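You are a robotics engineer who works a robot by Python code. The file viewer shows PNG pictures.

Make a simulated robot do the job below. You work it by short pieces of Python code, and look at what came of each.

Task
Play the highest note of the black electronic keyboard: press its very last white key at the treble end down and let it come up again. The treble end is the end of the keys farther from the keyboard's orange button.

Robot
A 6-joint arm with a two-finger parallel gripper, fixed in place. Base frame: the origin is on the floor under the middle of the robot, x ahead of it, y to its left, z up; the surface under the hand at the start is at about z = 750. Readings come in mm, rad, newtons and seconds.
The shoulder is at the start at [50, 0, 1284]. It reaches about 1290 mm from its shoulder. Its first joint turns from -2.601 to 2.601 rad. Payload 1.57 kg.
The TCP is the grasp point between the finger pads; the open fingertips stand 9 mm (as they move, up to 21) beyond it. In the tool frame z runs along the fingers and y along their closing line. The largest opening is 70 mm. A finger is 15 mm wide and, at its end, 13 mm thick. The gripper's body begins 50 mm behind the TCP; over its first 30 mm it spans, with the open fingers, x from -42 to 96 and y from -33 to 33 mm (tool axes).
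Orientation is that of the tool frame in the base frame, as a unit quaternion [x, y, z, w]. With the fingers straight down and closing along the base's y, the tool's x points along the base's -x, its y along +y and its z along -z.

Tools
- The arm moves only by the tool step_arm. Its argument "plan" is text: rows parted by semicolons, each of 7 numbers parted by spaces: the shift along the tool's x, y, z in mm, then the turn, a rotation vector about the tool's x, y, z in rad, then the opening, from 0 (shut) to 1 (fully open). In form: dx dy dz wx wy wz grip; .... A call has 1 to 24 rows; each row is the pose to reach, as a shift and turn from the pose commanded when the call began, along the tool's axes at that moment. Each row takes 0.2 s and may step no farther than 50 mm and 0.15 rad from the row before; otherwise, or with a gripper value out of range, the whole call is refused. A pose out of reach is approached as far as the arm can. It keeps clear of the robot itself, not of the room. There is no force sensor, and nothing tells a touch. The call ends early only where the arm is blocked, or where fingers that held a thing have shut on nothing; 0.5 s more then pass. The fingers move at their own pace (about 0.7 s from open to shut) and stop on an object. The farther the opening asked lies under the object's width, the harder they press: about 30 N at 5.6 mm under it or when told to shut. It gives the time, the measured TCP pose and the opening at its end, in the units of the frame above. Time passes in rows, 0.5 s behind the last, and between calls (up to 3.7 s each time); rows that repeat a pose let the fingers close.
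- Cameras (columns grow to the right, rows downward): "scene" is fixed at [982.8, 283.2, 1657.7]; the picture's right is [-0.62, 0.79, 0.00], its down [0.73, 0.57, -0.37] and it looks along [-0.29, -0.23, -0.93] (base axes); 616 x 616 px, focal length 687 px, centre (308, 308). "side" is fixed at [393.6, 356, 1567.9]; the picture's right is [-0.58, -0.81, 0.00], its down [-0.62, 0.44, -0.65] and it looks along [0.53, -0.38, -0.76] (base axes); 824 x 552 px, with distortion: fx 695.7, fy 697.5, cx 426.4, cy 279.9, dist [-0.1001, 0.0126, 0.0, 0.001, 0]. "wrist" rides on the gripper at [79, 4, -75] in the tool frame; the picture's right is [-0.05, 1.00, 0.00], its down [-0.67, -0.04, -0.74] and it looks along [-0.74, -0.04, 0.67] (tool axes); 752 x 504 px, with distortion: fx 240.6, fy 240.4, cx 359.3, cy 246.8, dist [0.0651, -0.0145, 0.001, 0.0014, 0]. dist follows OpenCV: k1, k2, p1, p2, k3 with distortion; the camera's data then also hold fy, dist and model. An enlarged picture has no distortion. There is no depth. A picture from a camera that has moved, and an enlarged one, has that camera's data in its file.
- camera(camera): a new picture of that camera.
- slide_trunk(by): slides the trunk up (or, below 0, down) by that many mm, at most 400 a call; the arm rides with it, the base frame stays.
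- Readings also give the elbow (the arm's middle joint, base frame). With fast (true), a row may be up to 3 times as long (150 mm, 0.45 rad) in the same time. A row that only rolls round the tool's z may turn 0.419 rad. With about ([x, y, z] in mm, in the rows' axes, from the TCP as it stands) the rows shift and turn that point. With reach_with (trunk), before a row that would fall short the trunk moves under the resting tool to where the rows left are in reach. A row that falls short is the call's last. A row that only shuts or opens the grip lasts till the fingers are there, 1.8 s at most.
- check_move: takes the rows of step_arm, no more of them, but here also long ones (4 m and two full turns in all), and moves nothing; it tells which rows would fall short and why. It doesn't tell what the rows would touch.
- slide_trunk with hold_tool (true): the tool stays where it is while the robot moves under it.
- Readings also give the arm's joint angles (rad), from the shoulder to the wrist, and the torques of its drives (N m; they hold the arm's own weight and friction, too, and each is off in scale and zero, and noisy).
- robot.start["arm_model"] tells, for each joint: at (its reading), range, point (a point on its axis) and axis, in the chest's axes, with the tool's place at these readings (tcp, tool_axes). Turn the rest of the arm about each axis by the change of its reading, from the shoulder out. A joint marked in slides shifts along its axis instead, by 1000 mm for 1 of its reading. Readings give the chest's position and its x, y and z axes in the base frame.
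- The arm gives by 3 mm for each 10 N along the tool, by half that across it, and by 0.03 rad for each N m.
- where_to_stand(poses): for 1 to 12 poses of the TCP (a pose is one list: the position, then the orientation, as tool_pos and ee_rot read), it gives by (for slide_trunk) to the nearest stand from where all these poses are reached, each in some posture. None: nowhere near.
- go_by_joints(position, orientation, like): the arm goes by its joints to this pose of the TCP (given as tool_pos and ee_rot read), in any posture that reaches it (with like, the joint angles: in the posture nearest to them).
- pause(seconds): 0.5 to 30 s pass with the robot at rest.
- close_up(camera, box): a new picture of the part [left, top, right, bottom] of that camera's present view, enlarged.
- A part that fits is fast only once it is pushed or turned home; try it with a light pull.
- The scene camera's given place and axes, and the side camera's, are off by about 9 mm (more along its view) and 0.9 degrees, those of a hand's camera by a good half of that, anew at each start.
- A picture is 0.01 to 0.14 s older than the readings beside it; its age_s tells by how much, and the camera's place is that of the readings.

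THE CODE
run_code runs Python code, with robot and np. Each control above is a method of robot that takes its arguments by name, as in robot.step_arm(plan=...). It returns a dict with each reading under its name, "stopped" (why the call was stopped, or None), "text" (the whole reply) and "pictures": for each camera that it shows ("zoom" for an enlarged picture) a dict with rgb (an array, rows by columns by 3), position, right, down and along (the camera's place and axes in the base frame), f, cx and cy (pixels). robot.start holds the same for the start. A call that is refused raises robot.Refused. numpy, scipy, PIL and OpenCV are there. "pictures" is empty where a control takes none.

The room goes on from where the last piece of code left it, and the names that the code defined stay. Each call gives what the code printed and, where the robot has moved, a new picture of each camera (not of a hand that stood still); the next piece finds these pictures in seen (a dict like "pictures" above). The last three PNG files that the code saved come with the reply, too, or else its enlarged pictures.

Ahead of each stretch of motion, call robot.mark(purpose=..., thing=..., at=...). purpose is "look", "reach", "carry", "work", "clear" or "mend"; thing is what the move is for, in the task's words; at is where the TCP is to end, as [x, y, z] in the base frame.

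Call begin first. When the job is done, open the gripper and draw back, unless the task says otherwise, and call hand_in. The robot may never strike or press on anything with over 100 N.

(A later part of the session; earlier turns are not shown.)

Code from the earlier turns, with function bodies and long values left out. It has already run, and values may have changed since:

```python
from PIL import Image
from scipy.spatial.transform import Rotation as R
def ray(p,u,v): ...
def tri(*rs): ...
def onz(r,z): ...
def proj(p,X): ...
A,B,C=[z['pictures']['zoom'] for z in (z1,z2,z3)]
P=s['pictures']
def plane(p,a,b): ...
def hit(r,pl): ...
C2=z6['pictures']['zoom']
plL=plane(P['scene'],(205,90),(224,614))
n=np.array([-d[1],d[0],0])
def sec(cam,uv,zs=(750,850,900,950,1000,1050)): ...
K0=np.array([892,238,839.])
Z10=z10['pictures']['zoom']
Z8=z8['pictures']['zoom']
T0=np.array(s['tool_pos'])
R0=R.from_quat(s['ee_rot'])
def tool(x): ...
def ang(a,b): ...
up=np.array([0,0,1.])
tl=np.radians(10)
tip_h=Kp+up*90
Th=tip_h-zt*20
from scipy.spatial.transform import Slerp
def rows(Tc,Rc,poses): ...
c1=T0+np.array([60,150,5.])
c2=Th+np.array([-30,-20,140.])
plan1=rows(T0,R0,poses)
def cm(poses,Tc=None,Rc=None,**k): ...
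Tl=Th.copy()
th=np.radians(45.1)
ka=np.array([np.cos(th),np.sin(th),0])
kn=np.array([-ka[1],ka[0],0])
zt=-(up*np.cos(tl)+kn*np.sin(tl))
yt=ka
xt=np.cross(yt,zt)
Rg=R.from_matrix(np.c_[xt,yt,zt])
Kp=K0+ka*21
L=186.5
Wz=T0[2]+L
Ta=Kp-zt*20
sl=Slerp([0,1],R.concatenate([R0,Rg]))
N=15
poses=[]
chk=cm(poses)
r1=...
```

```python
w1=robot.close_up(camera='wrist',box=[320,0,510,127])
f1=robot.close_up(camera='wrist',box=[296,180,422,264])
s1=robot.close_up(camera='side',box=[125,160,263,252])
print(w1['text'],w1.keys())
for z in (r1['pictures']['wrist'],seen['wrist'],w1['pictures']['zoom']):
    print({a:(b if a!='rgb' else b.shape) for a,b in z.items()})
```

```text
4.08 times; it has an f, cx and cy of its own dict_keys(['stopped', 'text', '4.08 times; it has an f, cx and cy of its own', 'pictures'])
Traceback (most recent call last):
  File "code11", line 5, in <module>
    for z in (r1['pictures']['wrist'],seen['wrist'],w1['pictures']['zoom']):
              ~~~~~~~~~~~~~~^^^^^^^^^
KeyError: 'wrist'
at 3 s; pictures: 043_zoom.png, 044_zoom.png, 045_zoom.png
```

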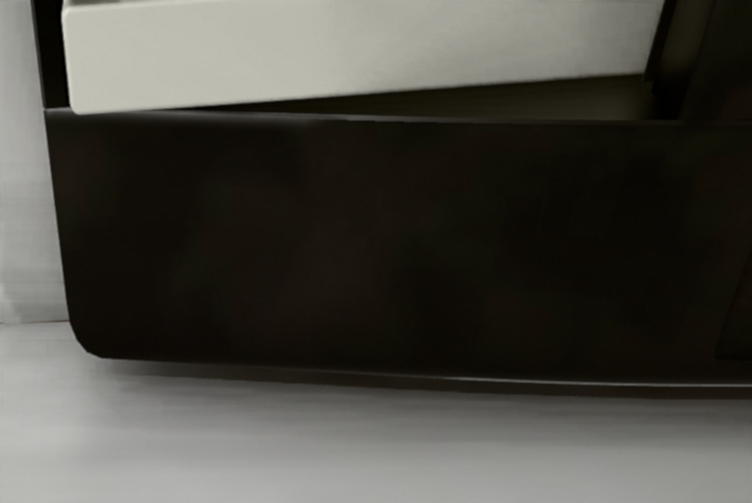

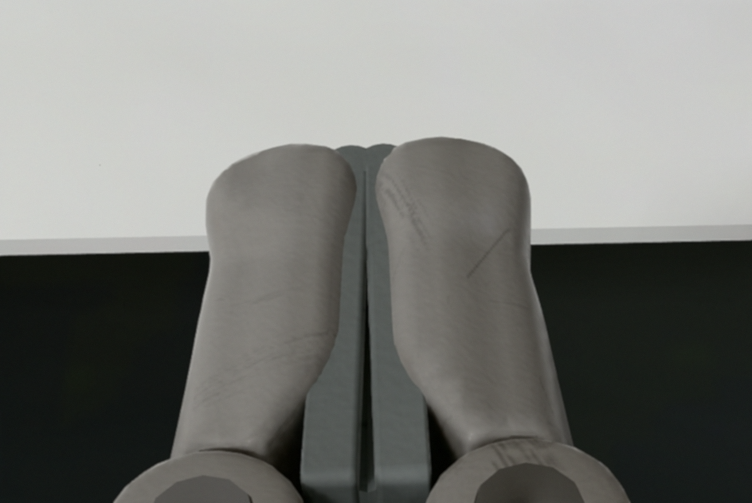

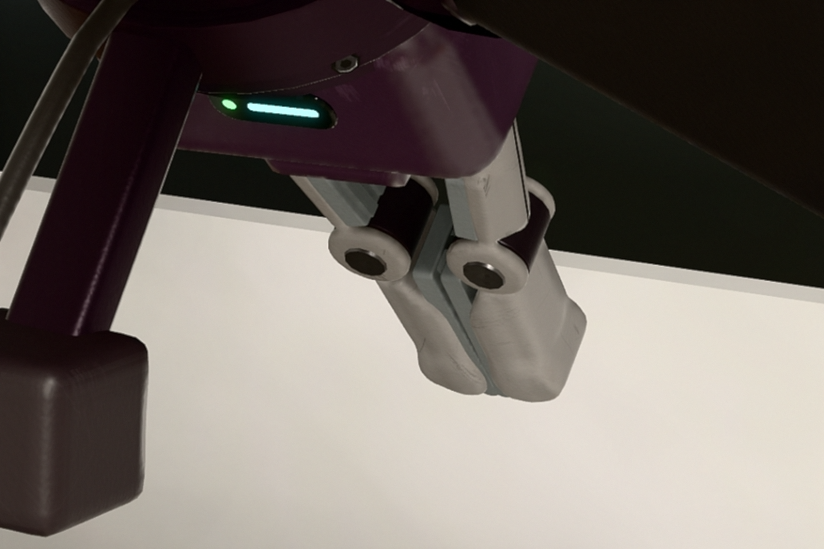

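```python
W1,F1,S1=[z['pictures']['zoom'] for z in (w1,f1,s1)]
for z in (seen['wrist'],W1):
    print({a:(b if a!='rgb' else b.shape) for a,b in z.items()})
T1=np.array(r1['tool_pos']);R1=R.from_quat(r1['ee_rot'])
Mc0=np.c_[P['wrist']['right'],P['wrist']['down'],P['wrist']['along']]
Mct=R0.as_matrix().T@Mc0;pct=R0.inv().apply(P['wrist']['position']-T0);print(Mct,pct)
def toolpose(p):
    M=np.c_[p['right'],p['down'],p['along']]@Mct.T;Rr=R.from_matrix(M);return p['position']-Rr.apply(pct),Rr
Tn,Rn=toolpose(W1);print(Tn,Rn.as_quat(),Rg.as_quat())
for uv in [(70,112),(63,6),(645,72)]: print(onz(ray(W1,*uv),839))
print('outer front',tri(ray(W1,70,112),ray(C2,196,254)))
print('inner front',tri(ray(W1,63,6),ray(C2,256,225)))
print('outer back',tri(ray(W1,645,72),ray(C2,307,418)))
# fingertip in tool frame
for uv in [(300,144),(440,138),(367,146),(207,200),(528,195)]:
    o,dd=ray(F1,*uv);o=Rn.inv().apply(o-Tn);dd=Rn.inv().apply(dd)
    print(uv,o+dd*(7.5-o[0])/dd[0])
for v in ([7.5,0,20],[7.5,-13,18],[-7.5,-13,18],[7.5,13,18]): print(v,proj(S1,Tn+Rn.apply(v)))
print('pins',[ (Rn.inv().apply(x-Tn),e) for x,e in (tri(ray(S1,483,275),ray(seen['wrist'],329,267)),tri(ray(S1,365,261),ray(seen['wrist'],385,265)))])
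for uv in [(10,227),(200,224),(500,218),(740,214)]:
    print('board top',hit(ray(seen['wrist'],*uv),plL))
```

```text
{'position': array([ 844.8,  319.6, 1162.3]), 'right': array([0.742, 0.67 , 0.006]), 'down': array([ 0.353, -0.399,  0.846]), 'along': array([ 0.57 , -0.626, -0.532]), 'f': 240.6, 'cx': 359.3, 'cy': 246.8, 'fy': 240.4, 'dist': array([ 0.065, -0.015,  0.001,  0.001,  0.   ]), 'model': 'radial', 'age_s': 0.048, 'rgb': (504, 752, 3)}
{'position': array([ 844.8,  319.6, 1162.3]), 'right': array([0.742, 0.67 , 0.006]), 'down': array([ 0.353, -0.399,  0.846]), 'along': array([ 0.57 , -0.626, -0.532]), 'f': 982.0, 'cx': 158.2, 'cy': 969.9, 'age_s': 0.048, 'rgb': (503, 752, 3)}
[[-0.053 -0.667 -0.743]
 [ 0.999 -0.035 -0.04 ]
 [ 0.001 -0.744  0.668]] [ 78.037   5.856 -75.856]
[ 904.117  251.959 1100.782] [ 0.381  0.921 -0.034  0.078] [ 0.38   0.921 -0.033  0.081]
[894.207 233.757 839.   ]
[880.607 248.579 839.   ]
[997.265 337.146 839.   ]
outer front (array([893.917, 233.936, 838.956]), [0.3, 0.3])
inner front (array([880.42 , 248.651, 838.696]), [0.3, 0.3])
outer back (array([996.172, 337.542, 839.408]), [0.9, 0.9])
(300, 144) [ 7.5   -4.07  14.888]
(440, 138) [ 7.5    6.929 14.902]
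(367, 146) [ 7.5    1.208 14.285]
(207, 200) [  7.5   -10.915   8.556]
(528, 195) [ 7.5   13.301  7.631]
[7.5, 0, 20] [519.629 446.414]
[7.5, -13, 18] [589.1   448.689]
[-7.5, -13, 18] [616.164 377.103]
[7.5, 13, 18] [443.426 430.844]
pins [(array([  5.687,  -8.006, -23.43 ]), [2.6, 2.6]), (array([  3.668,  13.139, -21.292]), [2.4, 2.4])]
board top [ 727.803  -55.807 1011.027]
board top [ 858.697   65.905 1009.703]
board top [1079.598  271.294 1007.361]
board top [1238.241  419.159 1007.988]
at 3 s; pictures: none, as the robot has not moved
```

```python
print('box n',onz(ray(seen['scene'],290,450),1185)@n)
robot.mark(purpose='reach',thing='last white key at the treble end of the keyboard',at=[904.5,252,895])
r2=robot.slide_trunk(by=-205);print(r2['text'])
w2=robot.close_up(camera='wrist',box=[270,80,480,220])
w2b=robot.close_up(camera='wrist',box=[260,0,640,254])
s2=robot.close_up(camera='side',box=[180,300,330,400])
```

```text
box n -466.2016051846585
time: 6.0
tool_pos: [906.0, 252.2, 895.2]
ee_rot: [0.379, 0.921, -0.033, 0.079]
grip_width: 0.0
joint angles: [-0.319, 0.0, 0.199, 0.199, -0.154, -1.496, 1.107]
joint torques: [-0.37, 0.06, 0.03, 0.19, -0.24, 0.11, 0.01]
elbow: [789.2, 243.1, 1077.4]
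trunk travel left (down, up): [-574.0, 396.0]
chest position: [0.3, 0.0, 1078.1]
chest axes: [[1.0, 0.0003, -0.0001], [-0.0003, 1.0, -0.0001], [0.0001, 0.0001, 1.0]]
at 6 s; pictures: scene, wrist, side, 047_zoom.png, 048_zoom.png, 049_zoom.png
```

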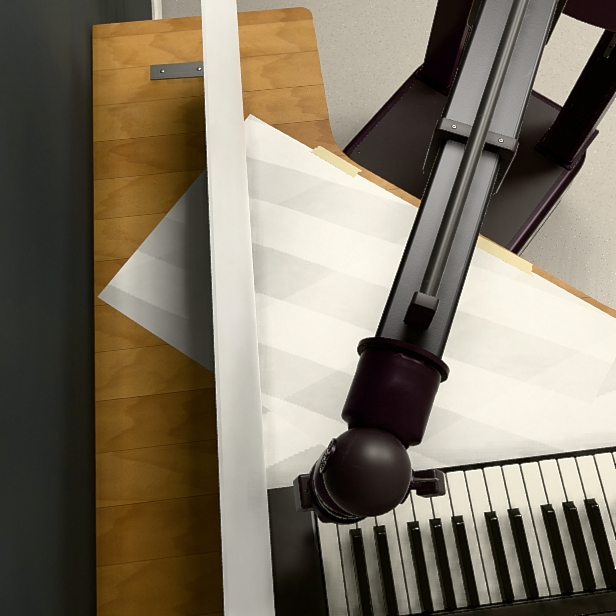

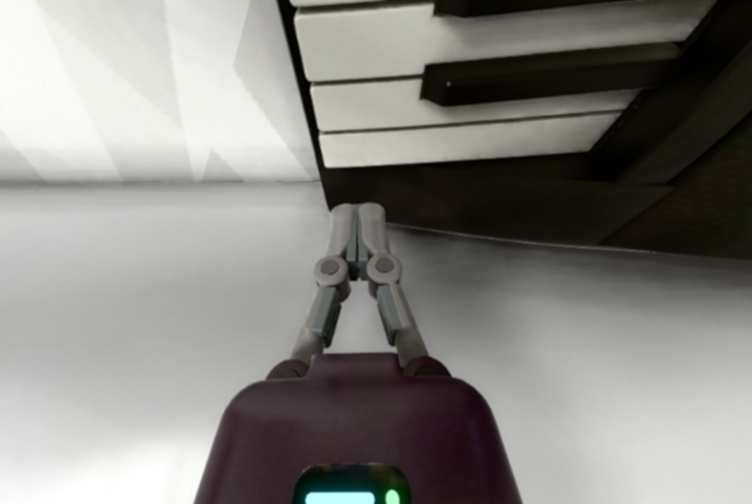

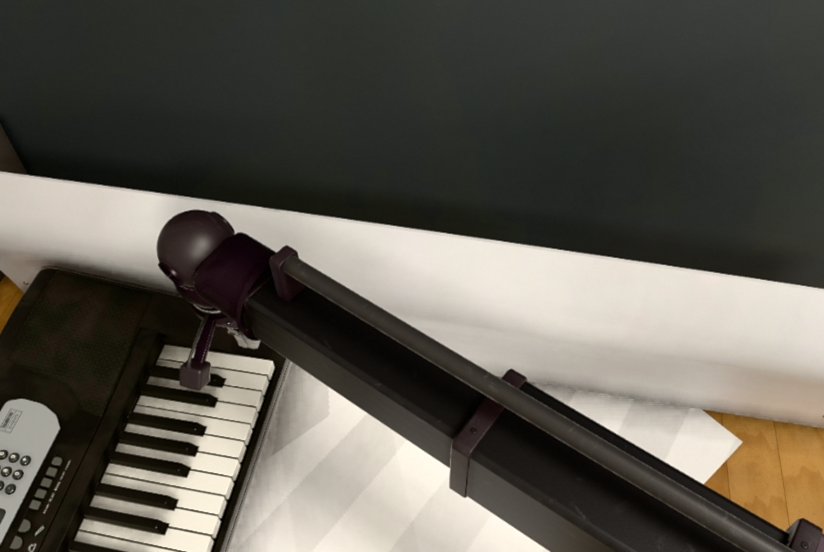

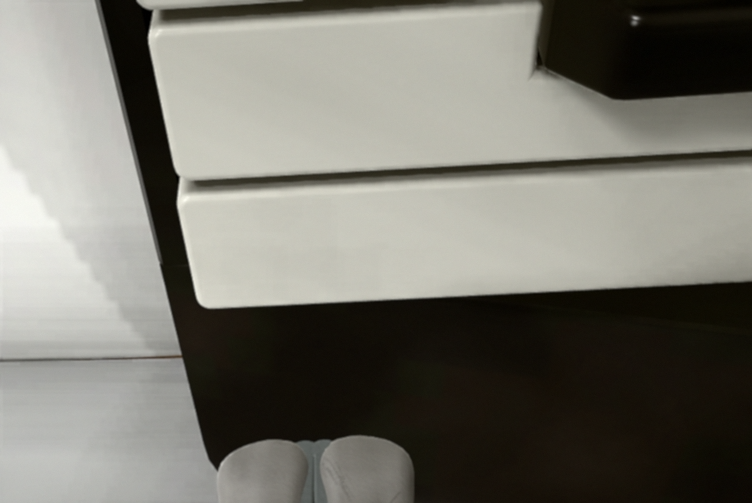

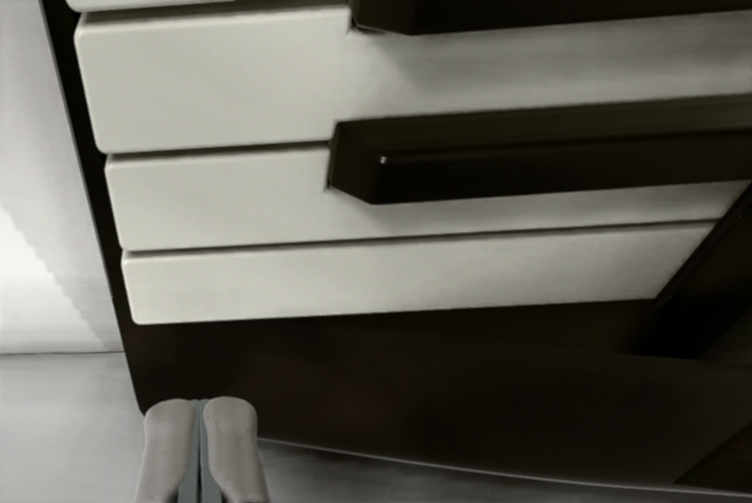

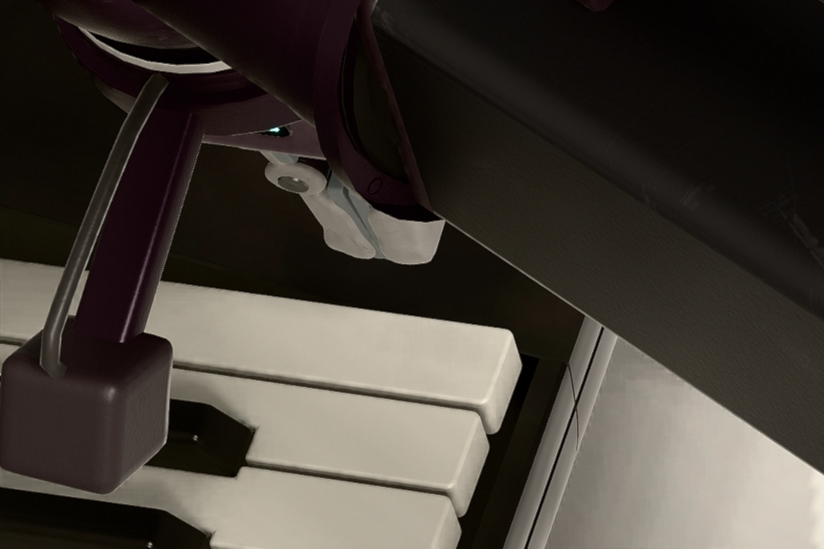

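```python
W2,W2b,S2=[z['pictures']['zoom'] for z in (w2,w2b,s2)]
f2=robot.close_up(camera='wrist',box=[288,196,428,290]);F2=f2['pictures']['zoom']
Image.fromarray(F2['rgb']).save('f2.png')
def crop(p,u,v,h=20,k=8):
    im=Image.fromarray(p['rgb']).crop((u-h,v-h,u+h+1,v+h+1)).resize(((2*h+1)*k,)*2,Image.BICUBIC)
    a=np.array(im);c=a.shape[0]//2
    a[c,::4]=[255,0,0];a[::4,c]=[255,0,0];return a
def sheet(items,name,cols=4):
    t=[crop(*i) for i in items]
    while len(t)%cols:t.append(t[0]*0)
    Image.fromarray(np.vstack([np.hstack(t[i:i+cols]) for i in range(0,len(t),cols)])).save(name)
sheet([(P['wrist'],219,299),(P['wrist'],502,289),(Z10,124,168),(Z8,256,428),(Z8,451,316),(S1,483,275),(S1,365,261),(S2,292,183)],'pins.png')
sheet([(A,211,195),(B,603,272),(C2,196,254),(W1,70,112),(W2,202,309),(S2,512,329),(A,270,190),(B,583,328),(C2,256,225),(W1,63,6),(W2,180,192),(S2,482,402)],'keys.png')
print('outer front',tri(ray(W1,70,112),ray(W2,202,309)))
print('inner front',tri(ray(W1,63,6),ray(W2,180,192)))
print('outer back',tri(ray(W1,645,72),ray(W2b,655,297)))
```

```text
outer front (array([895.451, 234.441, 838.714]), [1.4, 1.4])
inner front (array([881.745, 248.562, 836.716]), [1.0, 1.0])
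outer back (array([996.834, 337.677, 839.758]), [0.6, 0.6])
at 6 s; pictures: f2.png, pins.png, keys.png
```

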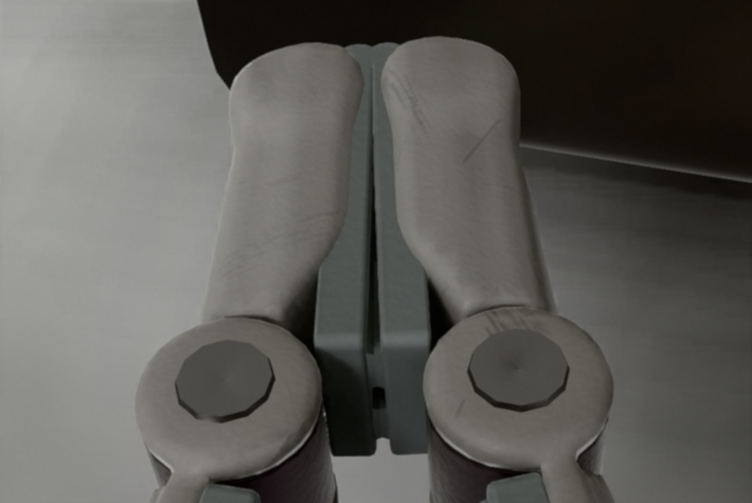

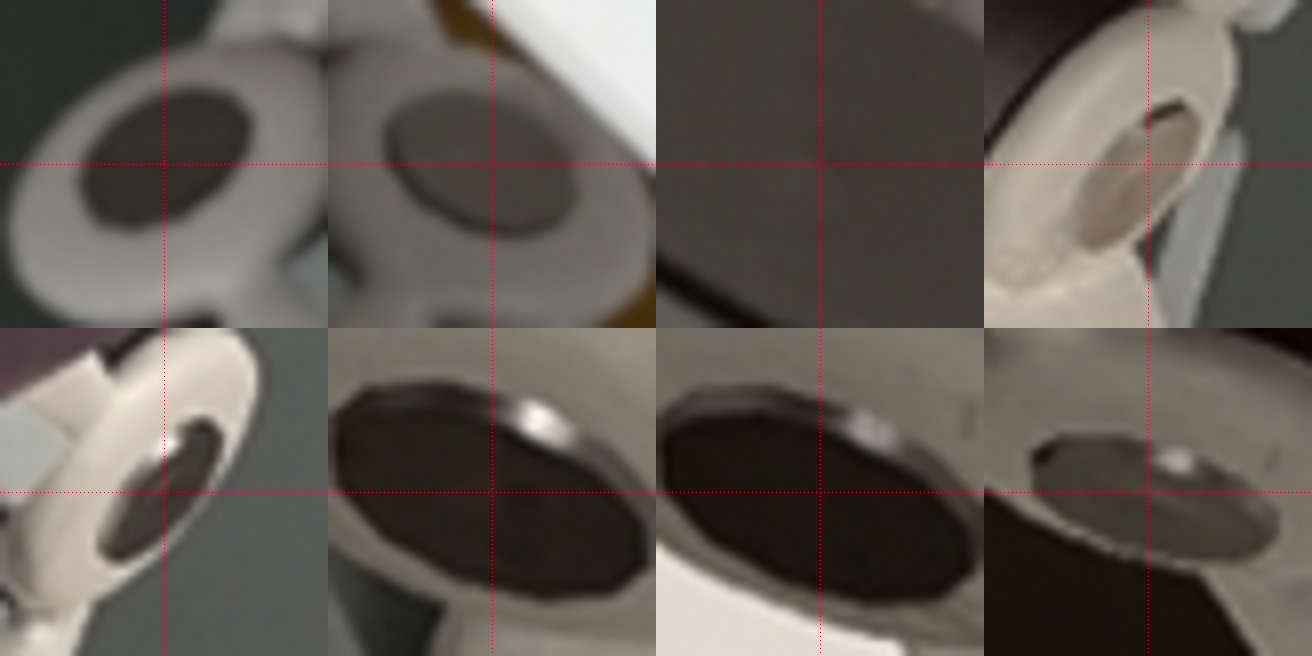

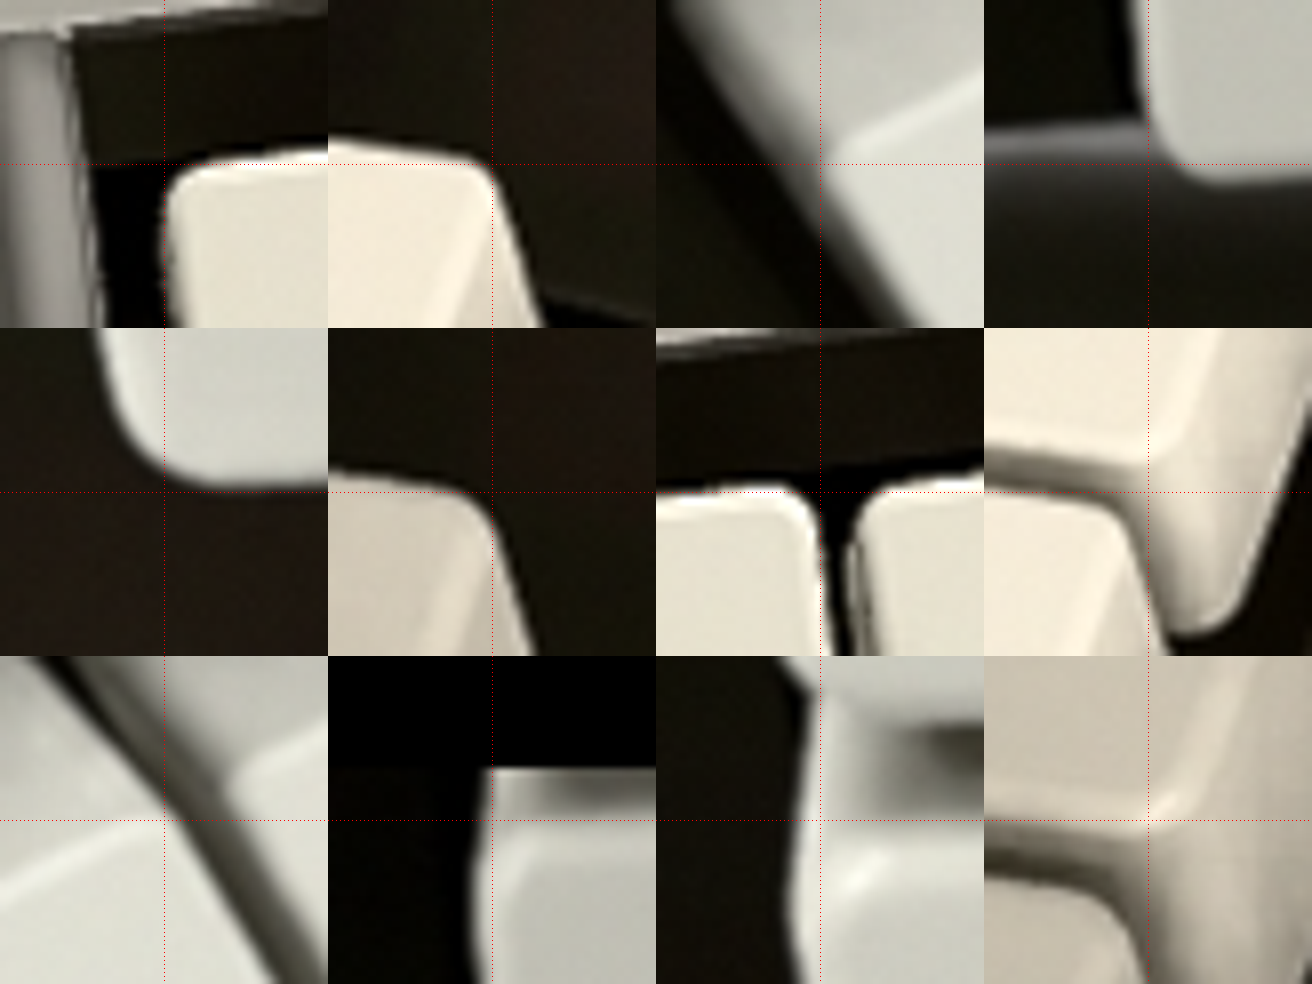

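```python
from scipy.optimize import least_squares
T2=np.array(r2['tool_pos']);R2=R.from_quat(r2['ee_rot'])
print([toolpose(p)[0] for p in (C2,W1,W2)])
pc_nom=np.array([79,4,-75.])
def tp2(p):
    M=np.c_[p['right'],p['down'],p['along']]@Mct.T;Rr=R.from_matrix(M);return p['position']-Rr.apply(pc_nom),Rr
TP=[((T0+tp2(C2)[0])/2,R0),((T1+tp2(W1)[0])/2,R1),((T2+tp2(W2)[0])/2,R2)]
print([t for t,_ in TP])
# observations: (point, camera, pose idx, picture, u, v, sigma mm)
obs=[('of','scene',0,A,211,195),('of','side',0,B,603,272),('of','wrist',0,C2,196,254),('of','wrist',1,W1,72,114),('of','wrist',2,W2,199,308),('of','side',2,S2,513,330),
('if','scene',0,A,269,189),('if','side',0,B,584,325),('if','wrist',0,C2,257,224),('if','wrist',1,W1,62,8),('if','wrist',2,W2,178,195),('if','side',2,S2,484,403),
('ob','side',0,B,186,214),('ob','wrist',0,C2,307,418),('ob','wrist',1,W1,645,72),('ob','wrist',2,W2b,655,297),
('ib','side',0,B,160,265),('ib','wrist',0,C2,358,395),('ib','wrist',2,W2b,716,223),
('k5','scene',0,A,464,165),('k5','side',0,B,517,516),('k5','wrist',0,C2,495,106),
('k3','scene',0,A,337,181),('k3','side',0,B,561,391),('k3','wrist',0,C2,337,184),('k3','wrist',2,W2b,98,154),
('pc','scene',0,P['scene'],249,114),('pc','side',0,P['side'],742,442),
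('o-','wrist',0,P['wrist'],219.2,298.3),('o+','wrist',0,Z10,124,167),('o+','side',0,Z8,255.5,430),('o-','side',0,Z8,451,316),
('s-','wrist',2,F2,225,379),('s+','wrist',2,F2,519,368),('s-','side',1,S1,483,276),('s+','side',1,S1,364,263),('s+','side',2,S2,292,185)]
wn=['of','if','ob','ib','k5','k3','pc']
w0=np.array([[895,234,839],[881,248,839],[997,337,839],[983,351,839],[835,293,839],[865,263,839],[491,-224,748.]])
def unpack(x):
    return x[:6],x[6:12],x[12:18],x[18:36].reshape(3,6),x[36:57].reshape(7,3),x[57:]
def cray(x,cam,i,p,u,v):
    cs,cd,cw,dp,w,g=unpack(x)
    o,dd=ray(p,u,v);Ti=TP[i][0]+dp[i,:3];Ri=R.from_rotvec(dp[i,3:])*TP[i][1]
    if cam=='wrist':
        dc=np.c_[p['right'],p['down'],p['along']].T@dd
        dd=Ri.apply(R.from_rotvec(cw[3:]).apply(Mct@dc));o=Ti+Ri.apply(pc_nom+cw[:3])
    else:
        c=cs if cam=='scene' else cd
        o=o+c[:3];dd=R.from_rotvec(c[3:]).apply(dd)
    return o,dd,Ti,Ri
def res(x):
    cs,cd,cw,dp,w,g=unpack(x);r=[]
    for nm,cam,i,p,u,v in obs:
        o,dd,Ti,Ri=cray(x,cam,i,p,u,v)
        if nm in wn:X=w[wn.index(nm)];sg=1.2 if nm=='pc' else 0.45
        else:
            sgn=1 if nm[1]=='+' else -1;sg=0.25
            X=Ti+Ri.apply([g[0],sgn*(g[1] if nm[0]=='s' else g[3]),g[2] if nm[0]=='s' else g[4]])
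        r+=list(np.cross(X-o,dd)/sg)
    for c,a,b in((cs,6,.01),(cd,6,.01),(cw,3.3,.006)): r+=list(c[:3]/a)+list(c[3:]/b)
    for q in dp:r+=list(q[:3]/0.8)+list(q[3:]/.003)
    r+=[(g[3]-g[1]-34.9)/0.8,(g[0]-8.5)/1.5]
    return np.array(r)
x0=np.r_[np.zeros(36),w0.ravel(),8,10.5,-22,45,-32]
sol=least_squares(res,x0,x_scale='jac');x=sol.x
for q in unpack(x):print(q)
print(sol.cost)
def rel(x):
    cs,cd,cw,dp,w,g=unpack(x);Ti=TP[2][0]+dp[2,:3];Ri=R.from_rotvec(dp[2,3:])*TP[2][1]
    Kc=(w[0]+w[1])/2
    o,dd,_,_=cray(x,'wrist',2,F2,440,37);o=Ri.inv().apply(o-Ti);dd=Ri.inv().apply(dd)
    sil=o+dd*(7.5-o[0])/dd[0]
    v=Ti+Ri.apply([0,0,20])-Kc;v2=Ti+Ri.apply(sil)-Kc
    return np.r_[v@ka,v@kn,v[2],sil,v2@ka,v2@kn,v2[2]]
J=np.array([(rel(x+1e-4*e)-rel(x))/1e-4 for e in np.eye(len(x))]).T
cov=np.linalg.inv(sol.jac.T@sol.jac)
print(rel(x),np.sqrt(np.diag(J@cov@J.T)))
# fingertip outline from the side camera, in tool frame
for i,p,uvs in((1,S1,[(490,394),(535,402),(465,392),(558,394),(587,320)]),(2,S2,[(378,257),(415,264),(360,259)])):
    for uv in uvs:
        o,dd,Ti,Ri=cray(x,'side',i,p,*uv);o=Ri.inv().apply(o-Ti);dd=Ri.inv().apply(dd)
        print(uv,o+dd*(7.5-o[0])/dd[0],o+dd*(-12-o[1])/dd[1],dd)
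```

```text
[array([ 663.2, -119. , 1097.5]), array([ 904.117,  251.959, 1100.782]), array([904.871, 252.237, 894.23 ])]
[array([ 663.679, -118.071, 1097.929]), array([ 905.749,  252.153, 1100.892]), array([906.374, 252.594, 895.22 ])]
[-1.408  1.929  2.381  0.007  0.004  0.008]
[ 1.336 -1.114 -5.984  0.005  0.    -0.002]
[-1.286  0.66  -1.172 -0.004  0.001  0.005]
[[-0.007 -0.044  0.228 -0.001 -0.001  0.001]
 [ 0.132  0.142 -0.185  0.001  0.001 -0.   ]
 [-0.123 -0.113  0.021  0.    -0.001 -0.001]]
[[ 896.768  234.652  840.213]
 [ 882.564  249.178  840.271]
 [ 998.567  337.333  840.998]
 [ 985.231  351.961  839.659]
 [ 832.669  297.843  841.142]
 [ 864.934  266.44   840.303]
 [ 490.815 -218.312  744.285]]
[  8.936   9.944 -23.338  45.437 -34.436]
7.279701818007758
[19.186 -7.71  35.294  7.5    5.842 14.368 25.019  0.651 39.558] [0.297 1.259 2.805 0.    0.149 3.394 0.268 1.527 1.385]
(490, 394) [ 7.5    1.172 13.457] [ 23.187 -12.    -11.287] [-0.488  0.41   0.77 ]
(535, 402) [ 7.5   -6.475 14.32 ] [ 14.259 -12.      3.641] [-0.49   0.401  0.774]
(465, 392) [ 7.5    5.67  13.739] [ 28.221 -12.    -18.964] [-0.487  0.415  0.768]
(558, 394) [  7.5   -11.531  11.013] [  8.085 -12.     10.095] [-0.493  0.396  0.775]
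(587, 320) [  7.5   -23.518 -12.098] [ -7.503 -12.     10.451] [-0.51   0.391  0.766]
(378, 257) [ 7.5    1.005 13.291] [ 21.311 -12.    -20.199] [-0.359  0.338  0.87 ]
(415, 264) [ 7.5   -7.239 14.413] [ 12.704 -12.      1.775] [-0.36   0.329  0.873]
(360, 259) [ 7.5    5.851 15.839] [ 26.144 -12.    -29.525] [-0.357  0.342  0.869]
at 6 s; pictures: none, as the robot has not moved
```

```python
sh=kn*5.6+ka*1.0
ps=[(T2+sh*0.5,R2,0),(T2+sh,R2,0)]
chk=cm(ps,T2,R2);print(chk)
if chk.startswith('every'):
    robot.mark(purpose='reach',thing='last white key at the treble end of the keyboard',at=[float(v) for v in T2+sh])
    r3=robot.step_arm(plan=rows(T2,R2,ps));print(r3['text'])
    T3=np.array(r3['tool_pos']);R3=R.from_quat(r3['ee_rot'])
    print((T3-T2)@ka,(T3-T2)@kn)
    W3=robot.close_up(camera='wrist',box=[270,80,480,220])['pictures']['zoom']
    S3=robot.close_up(camera='side',box=[180,300,330,400])['pictures']['zoom']
    print(tp2(W3)[0]-tp2(W2)[0])
```

```text
every row is in reach
time: 6.7
tool_pos: [902.7, 256.8, 895.5]
ee_rot: [0.379, 0.921, -0.033, 0.079]
grip_width: 0.0
joint angles: [-0.325, 0.0, 0.199, 0.199, -0.154, -1.496, 1.112]
joint torques: [-0.12, -0.01, -0.12, -0.12, -0.22, 0.06, 0.03]
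elbow: [783.2, 245.7, 1077.7]
joints allow a turn about the tool's z of: [1.745, -4.014]
trunk travel left (down, up): [-574.0, 396.0]
chest position: [0.2, -0.7, 1080.1]
chest axes: [[1.0, 0.0003, 0.0], [-0.0003, 1.0, 0.0], [0.0, 0.0, 1.0]]
0.9289870702932332 5.584530689612862
[-4.114  4.926  1.449]
at 7 s; pictures: scene, wrist, side, 054_zoom.png, 055_zoom.png
```

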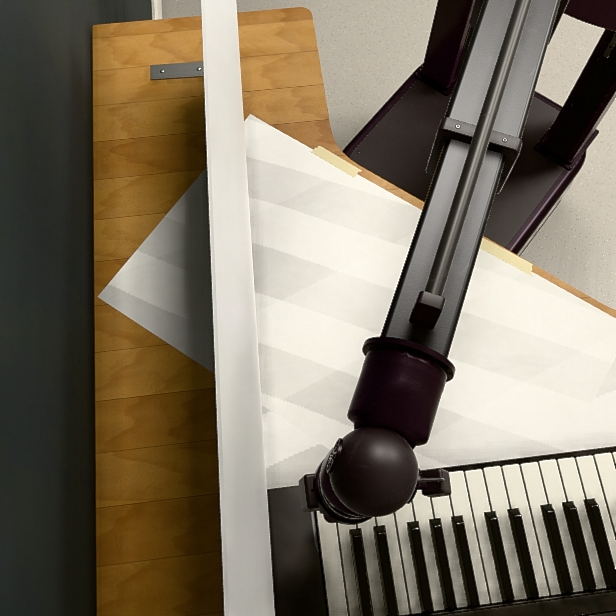

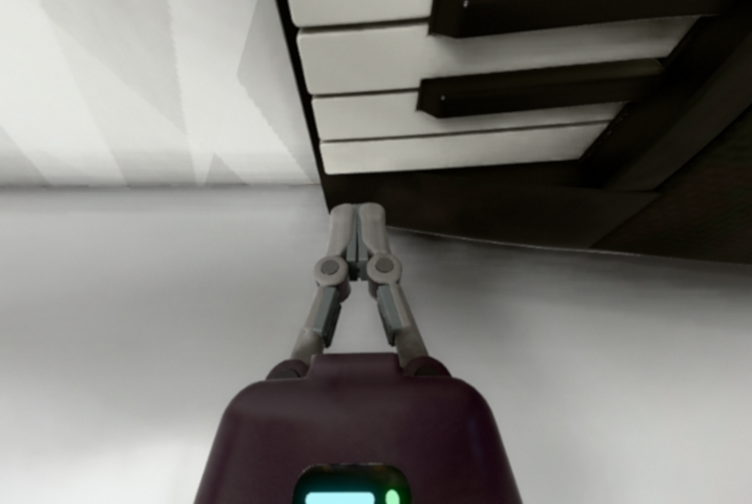

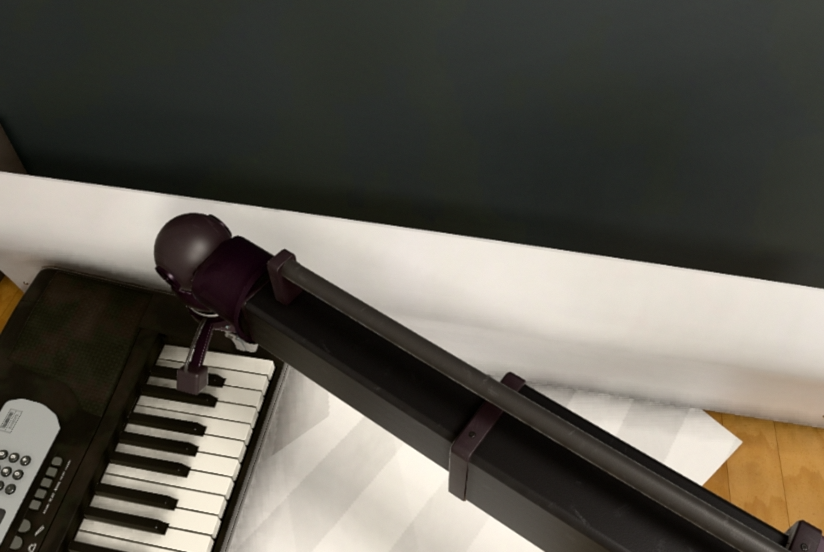

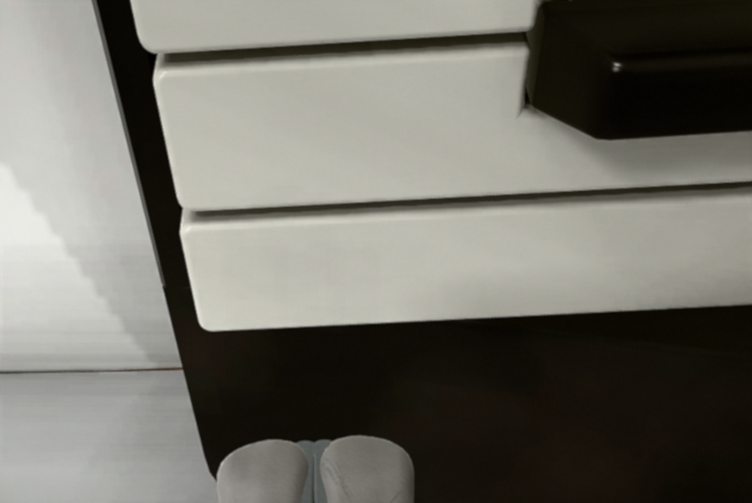

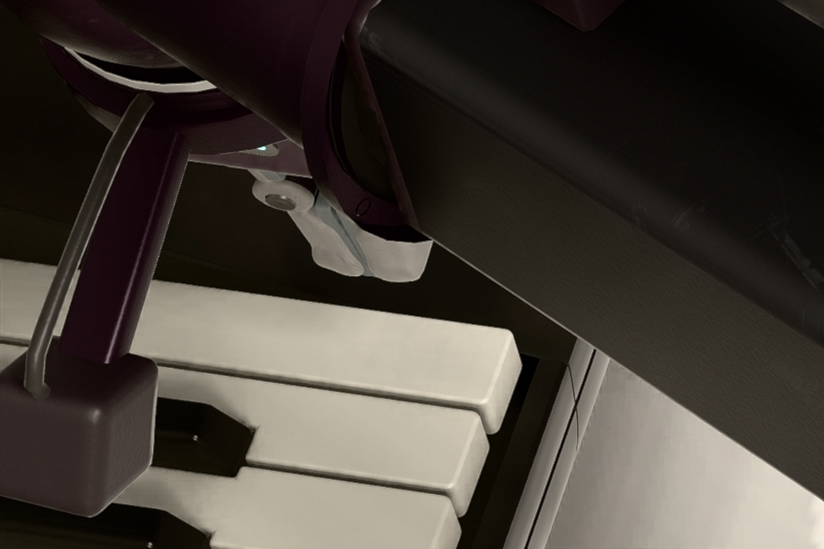

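```python
robot.mark(purpose='reach',thing='last white key at the treble end of the keyboard',at=[float(v) for v in T3-up*39])
r4=robot.slide_trunk(by=-39);print(r4['text'])
W4=robot.close_up(camera='wrist',box=[280,150,460,270])['pictures']['zoom']
S4=robot.close_up(camera='side',box=[180,320,318,412])['pictures']['zoom']
```

```text
time: 7.6
tool_pos: [901.5, 256.6, 856.5]
ee_rot: [0.379, 0.921, -0.033, 0.079]
grip_width: 0.0
joint angles: [-0.325, 0.0, 0.199, 0.199, -0.154, -1.496, 1.112]
joint torques: [-0.19, 0.05, 0.09, 0.08, -0.16, 0.07, 0.0]
elbow: [789.0, 249.9, 1041.9]
trunk travel left (down, up): [-535.0, 435.0]
chest position: [-0.3, -0.3, 1039.8]
chest axes: [[1.0, 0.0003, 0.0], [-0.0003, 1.0, -0.0001], [0.0, 0.0001, 1.0]]
at 8 s; pictures: scene, wrist, side, 058_zoom.png, 059_zoom.png
```

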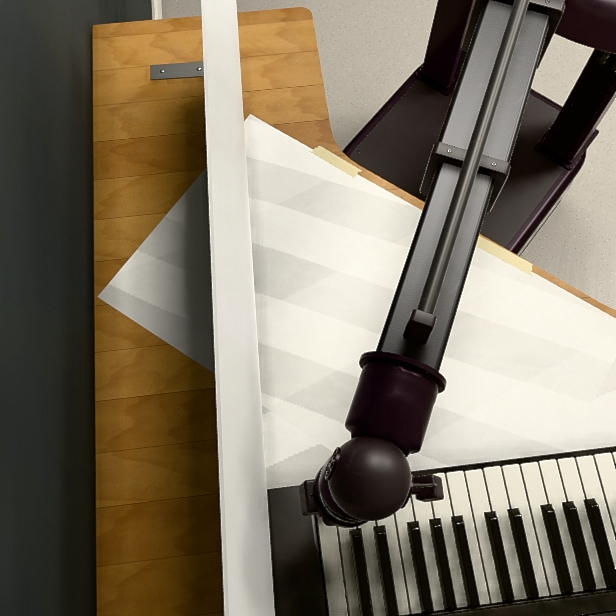

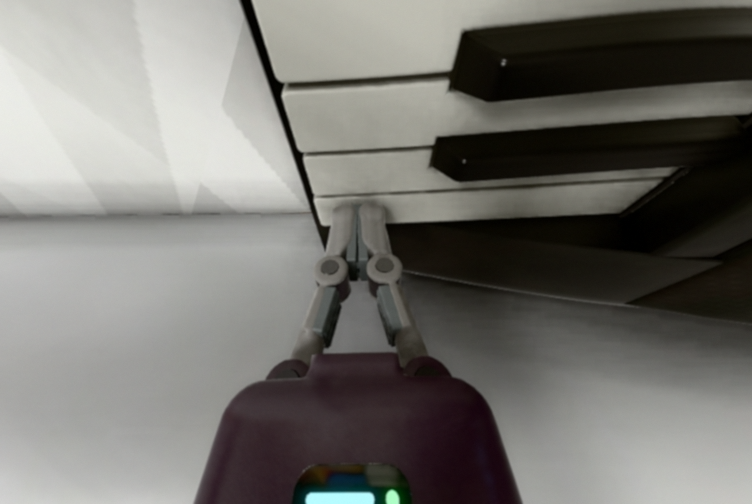

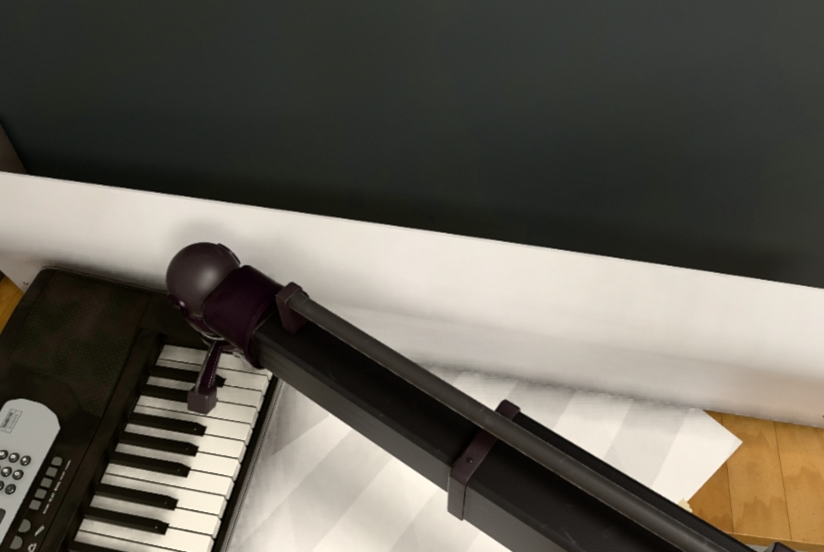

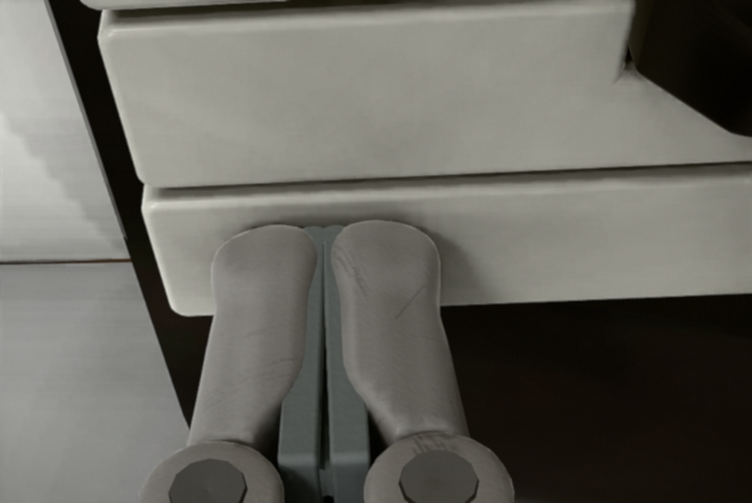

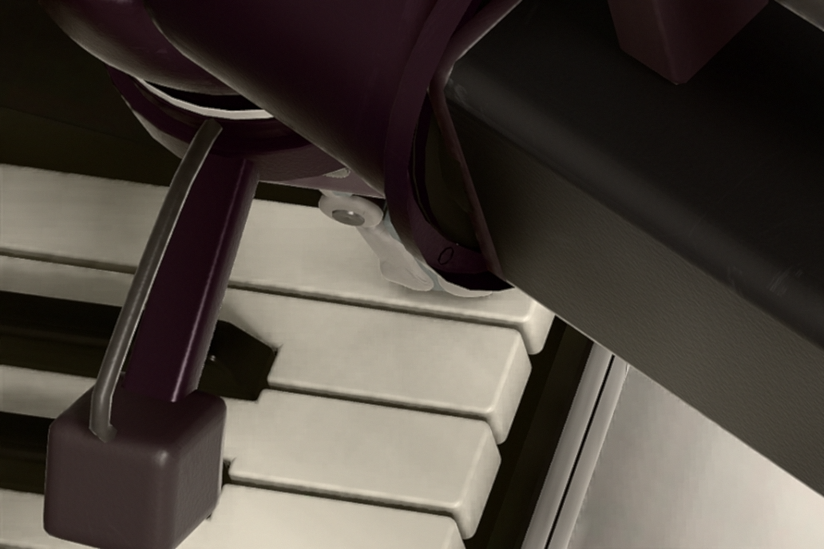

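```python
T4=np.array(r4['tool_pos'])
robot.mark(purpose='work',thing='last white key at the treble end of the keyboard',at=[float(v) for v in T4-up*10])
r5=robot.slide_trunk(by=-10);print(r5['text'])
W5=robot.close_up(camera='wrist',box=[280,150,460,270])['pictures']['zoom']
S5=robot.close_up(camera='side',box=[180,320,318,412])['pictures']['zoom']
print(tp2(W4)[0],tp2(W5)[0])
```

```text
time: 8.3
tool_pos: [901.7, 258.0, 847.7]
ee_rot: [0.379, 0.921, -0.032, 0.079]
grip_width: 0.0
joint angles: [-0.325, 0.0, 0.199, 0.199, -0.154, -1.494, 1.114]
joint torques: [-0.18, 0.04, -0.92, -0.92, 0.11, -0.28, -0.01]
elbow: [788.1, 247.8, 1029.1]
trunk travel left (down, up): [-525.0, 445.0]
chest position: [-0.7, -0.7, 1029.4]
chest axes: [[1.0, 0.0003, 0.0007], [-0.0003, 1.0, 0.0002], [-0.0007, -0.0002, 1.0]]
[902.826 258.119 857.593] [902.585 257.01  847.061]
at 8 s; pictures: scene, wrist, side, 062_zoom.png, 063_zoom.png
```

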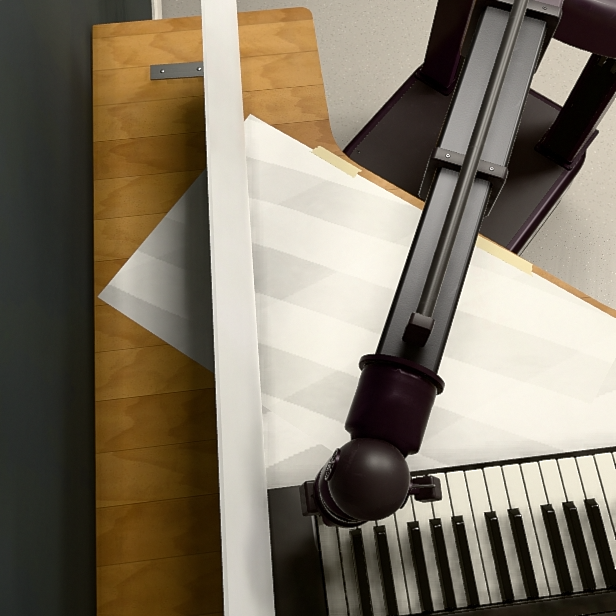

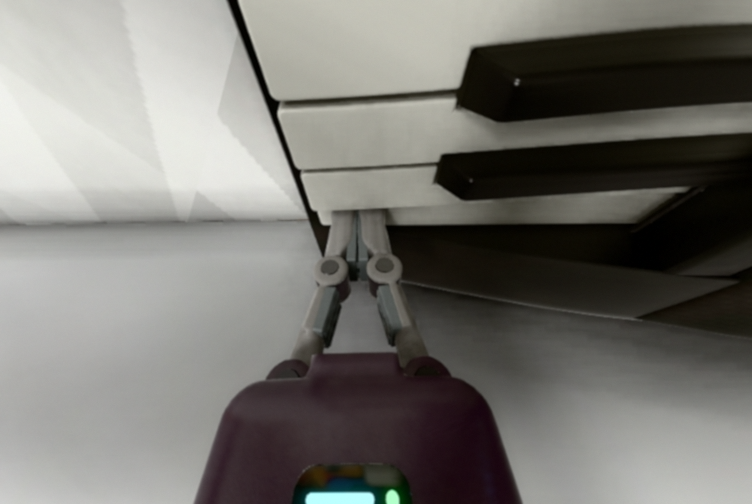

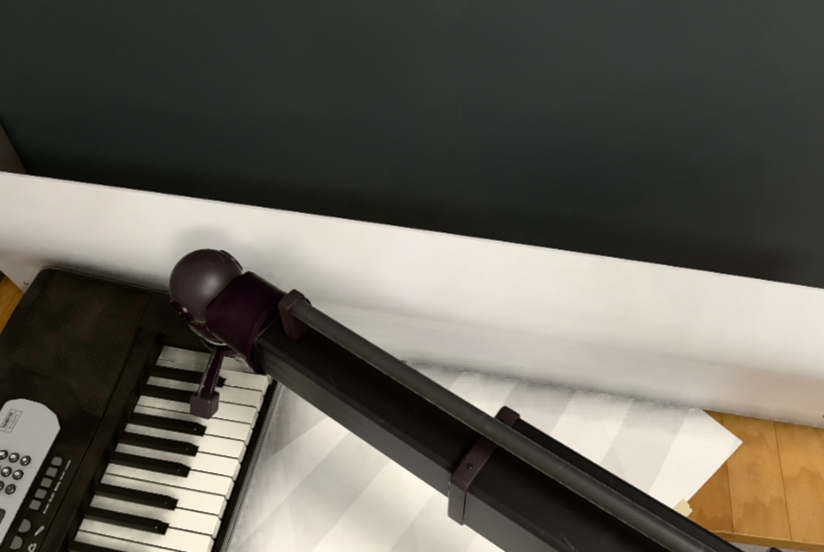

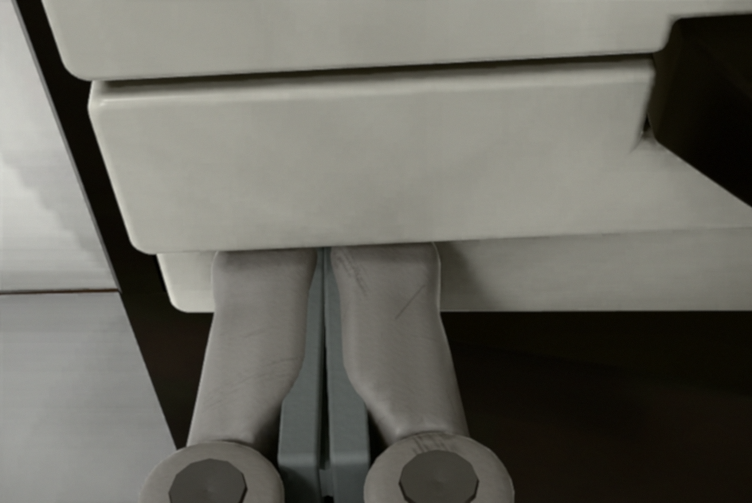

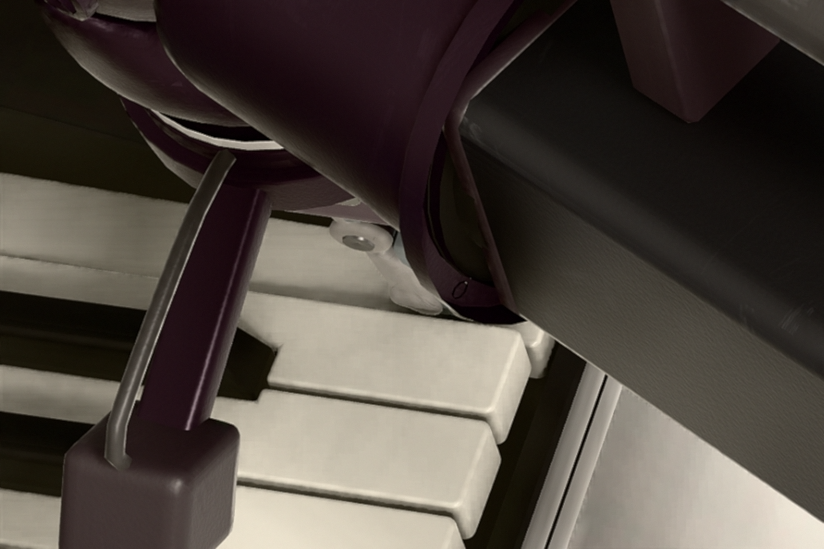

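```python
w=unpack(x)[4]
print('px per 10 mm at key front',proj(S5,w[1]-up*20)-proj(S5,w[1]-up*10))
pin=T4+R2.apply([8.9,9.9,-23.3]);print('px per 10mm at pin',proj(S5,pin-up*10)-proj(S5,pin))
sheet([(S4,348,217),(S5,358,243),(S4,534,353),(S5,537,377),(W4,178,316),(W5,178,312),(S4,500,443),(S5,500,443)],'cmp.png')
```

```text
px per 10 mm at key front [ 8.107 24.884]
px per 10mm at pin [10.129 27.118]
at 8 s; pictures: cmp.png
```

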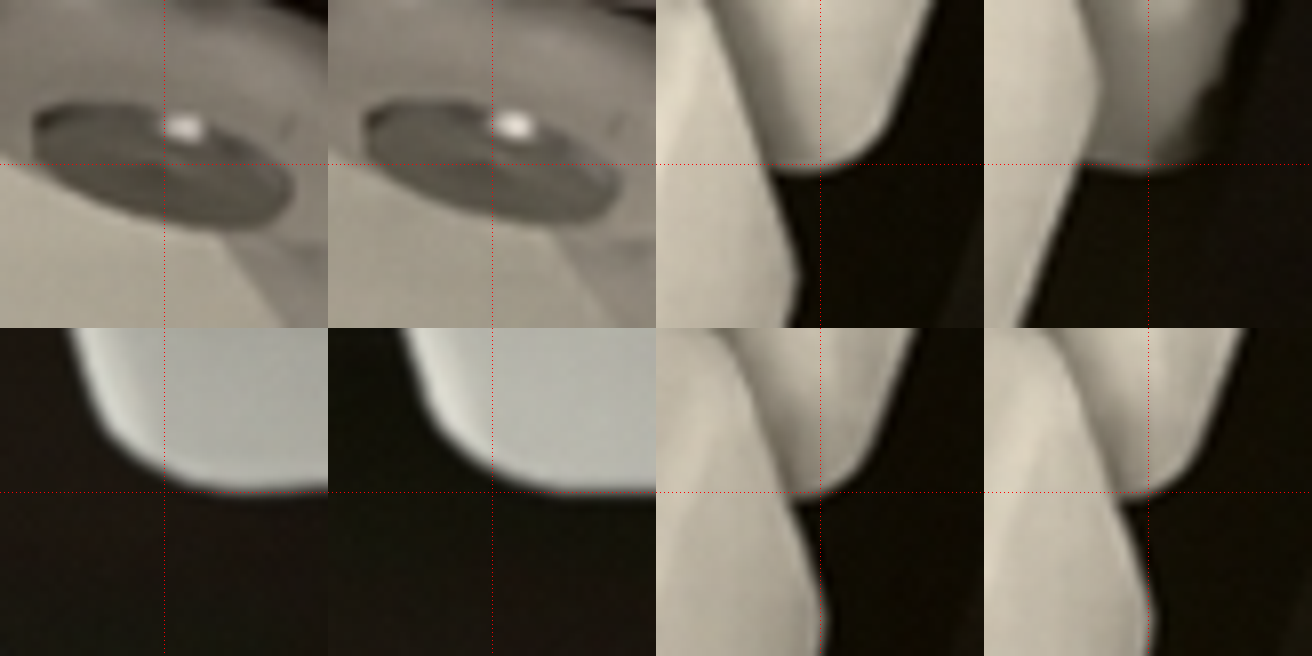

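```python
T5=np.array(r5['tool_pos'])
robot.mark(purpose='clear',thing='last white key at the treble end of the keyboard',at=[float(v) for v in T5+up*170])
r6=robot.slide_trunk(by=170);print(r6['text'])
T6=np.array(r6['tool_pos']);R6=R.from_quat(r6['ee_rot'])
bk=np.array([-70,-15,0.]);ps=[]
for i in range(1,6):
    t=i/5;ps.append((T6+bk*t*t*(3-2*t),R6,min(1,t*1.7)))
chk=cm(ps,T6,R6);print(chk)
if r6['stopped'] is None and chk.startswith('every'):
    robot.mark(purpose='clear',thing='black electronic keyboard',at=[float(v) for v in T6+bk])
    r7=robot.step_arm(plan=rows(T6,R6,ps));print(r7['text'])
B7=robot.close_up(camera='side',box=[120,290,330,430])['pictures']['zoom']
A7=robot.close_up(camera='scene',box=[250,430,436,616])['pictures']['zoom']
```

```text
time: 10.6
tool_pos: [902.6, 257.8, 1017.9]
ee_rot: [0.38, 0.921, -0.033, 0.078]
grip_width: 0.0
joint angles: [-0.325, 0.0, 0.199, 0.199, -0.152, -1.496, 1.112]
joint torques: [0.02, 0.0, 0.39, 0.34, -0.12, 0.07, -0.03]
elbow: [786.3, 248.2, 1201.6]
trunk travel left (down, up): [-695.0, 275.0]
chest position: [0.4, -1.4, 1202.3]
chest axes: [[1.0, 0.0002, 0.0001], [-0.0002, 1.0, 0.0], [-0.0001, 0.0, 1.0]]
every row is in reach
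time: 12.0
tool_pos: [832.7, 241.6, 1017.3]
ee_rot: [0.38, 0.921, -0.034, 0.079]
grip_width: 69.8
joint angles: [-0.335, 0.0, 0.162, 0.162, -0.154, -1.497, 1.122]
joint torques: [-0.09, 0.02, 0.37, 0.46, -0.14, 0.0, -0.01]
elbow: [716.5, 233.4, 1199.9]
joints allow a turn about the tool's z of: [1.745, -4.014]
trunk travel left (down, up): [-695.0, 275.0]
chest position: [0.5, -1.3, 1202.0]
chest axes: [[1.0, 0.0002, 0.0], [-0.0002, 1.0, -0.0001], [0.0, 0.0001, 1.0]]
at 12 s; pictures: scene, wrist, side, 068_zoom.png, 069_zoom.png
```

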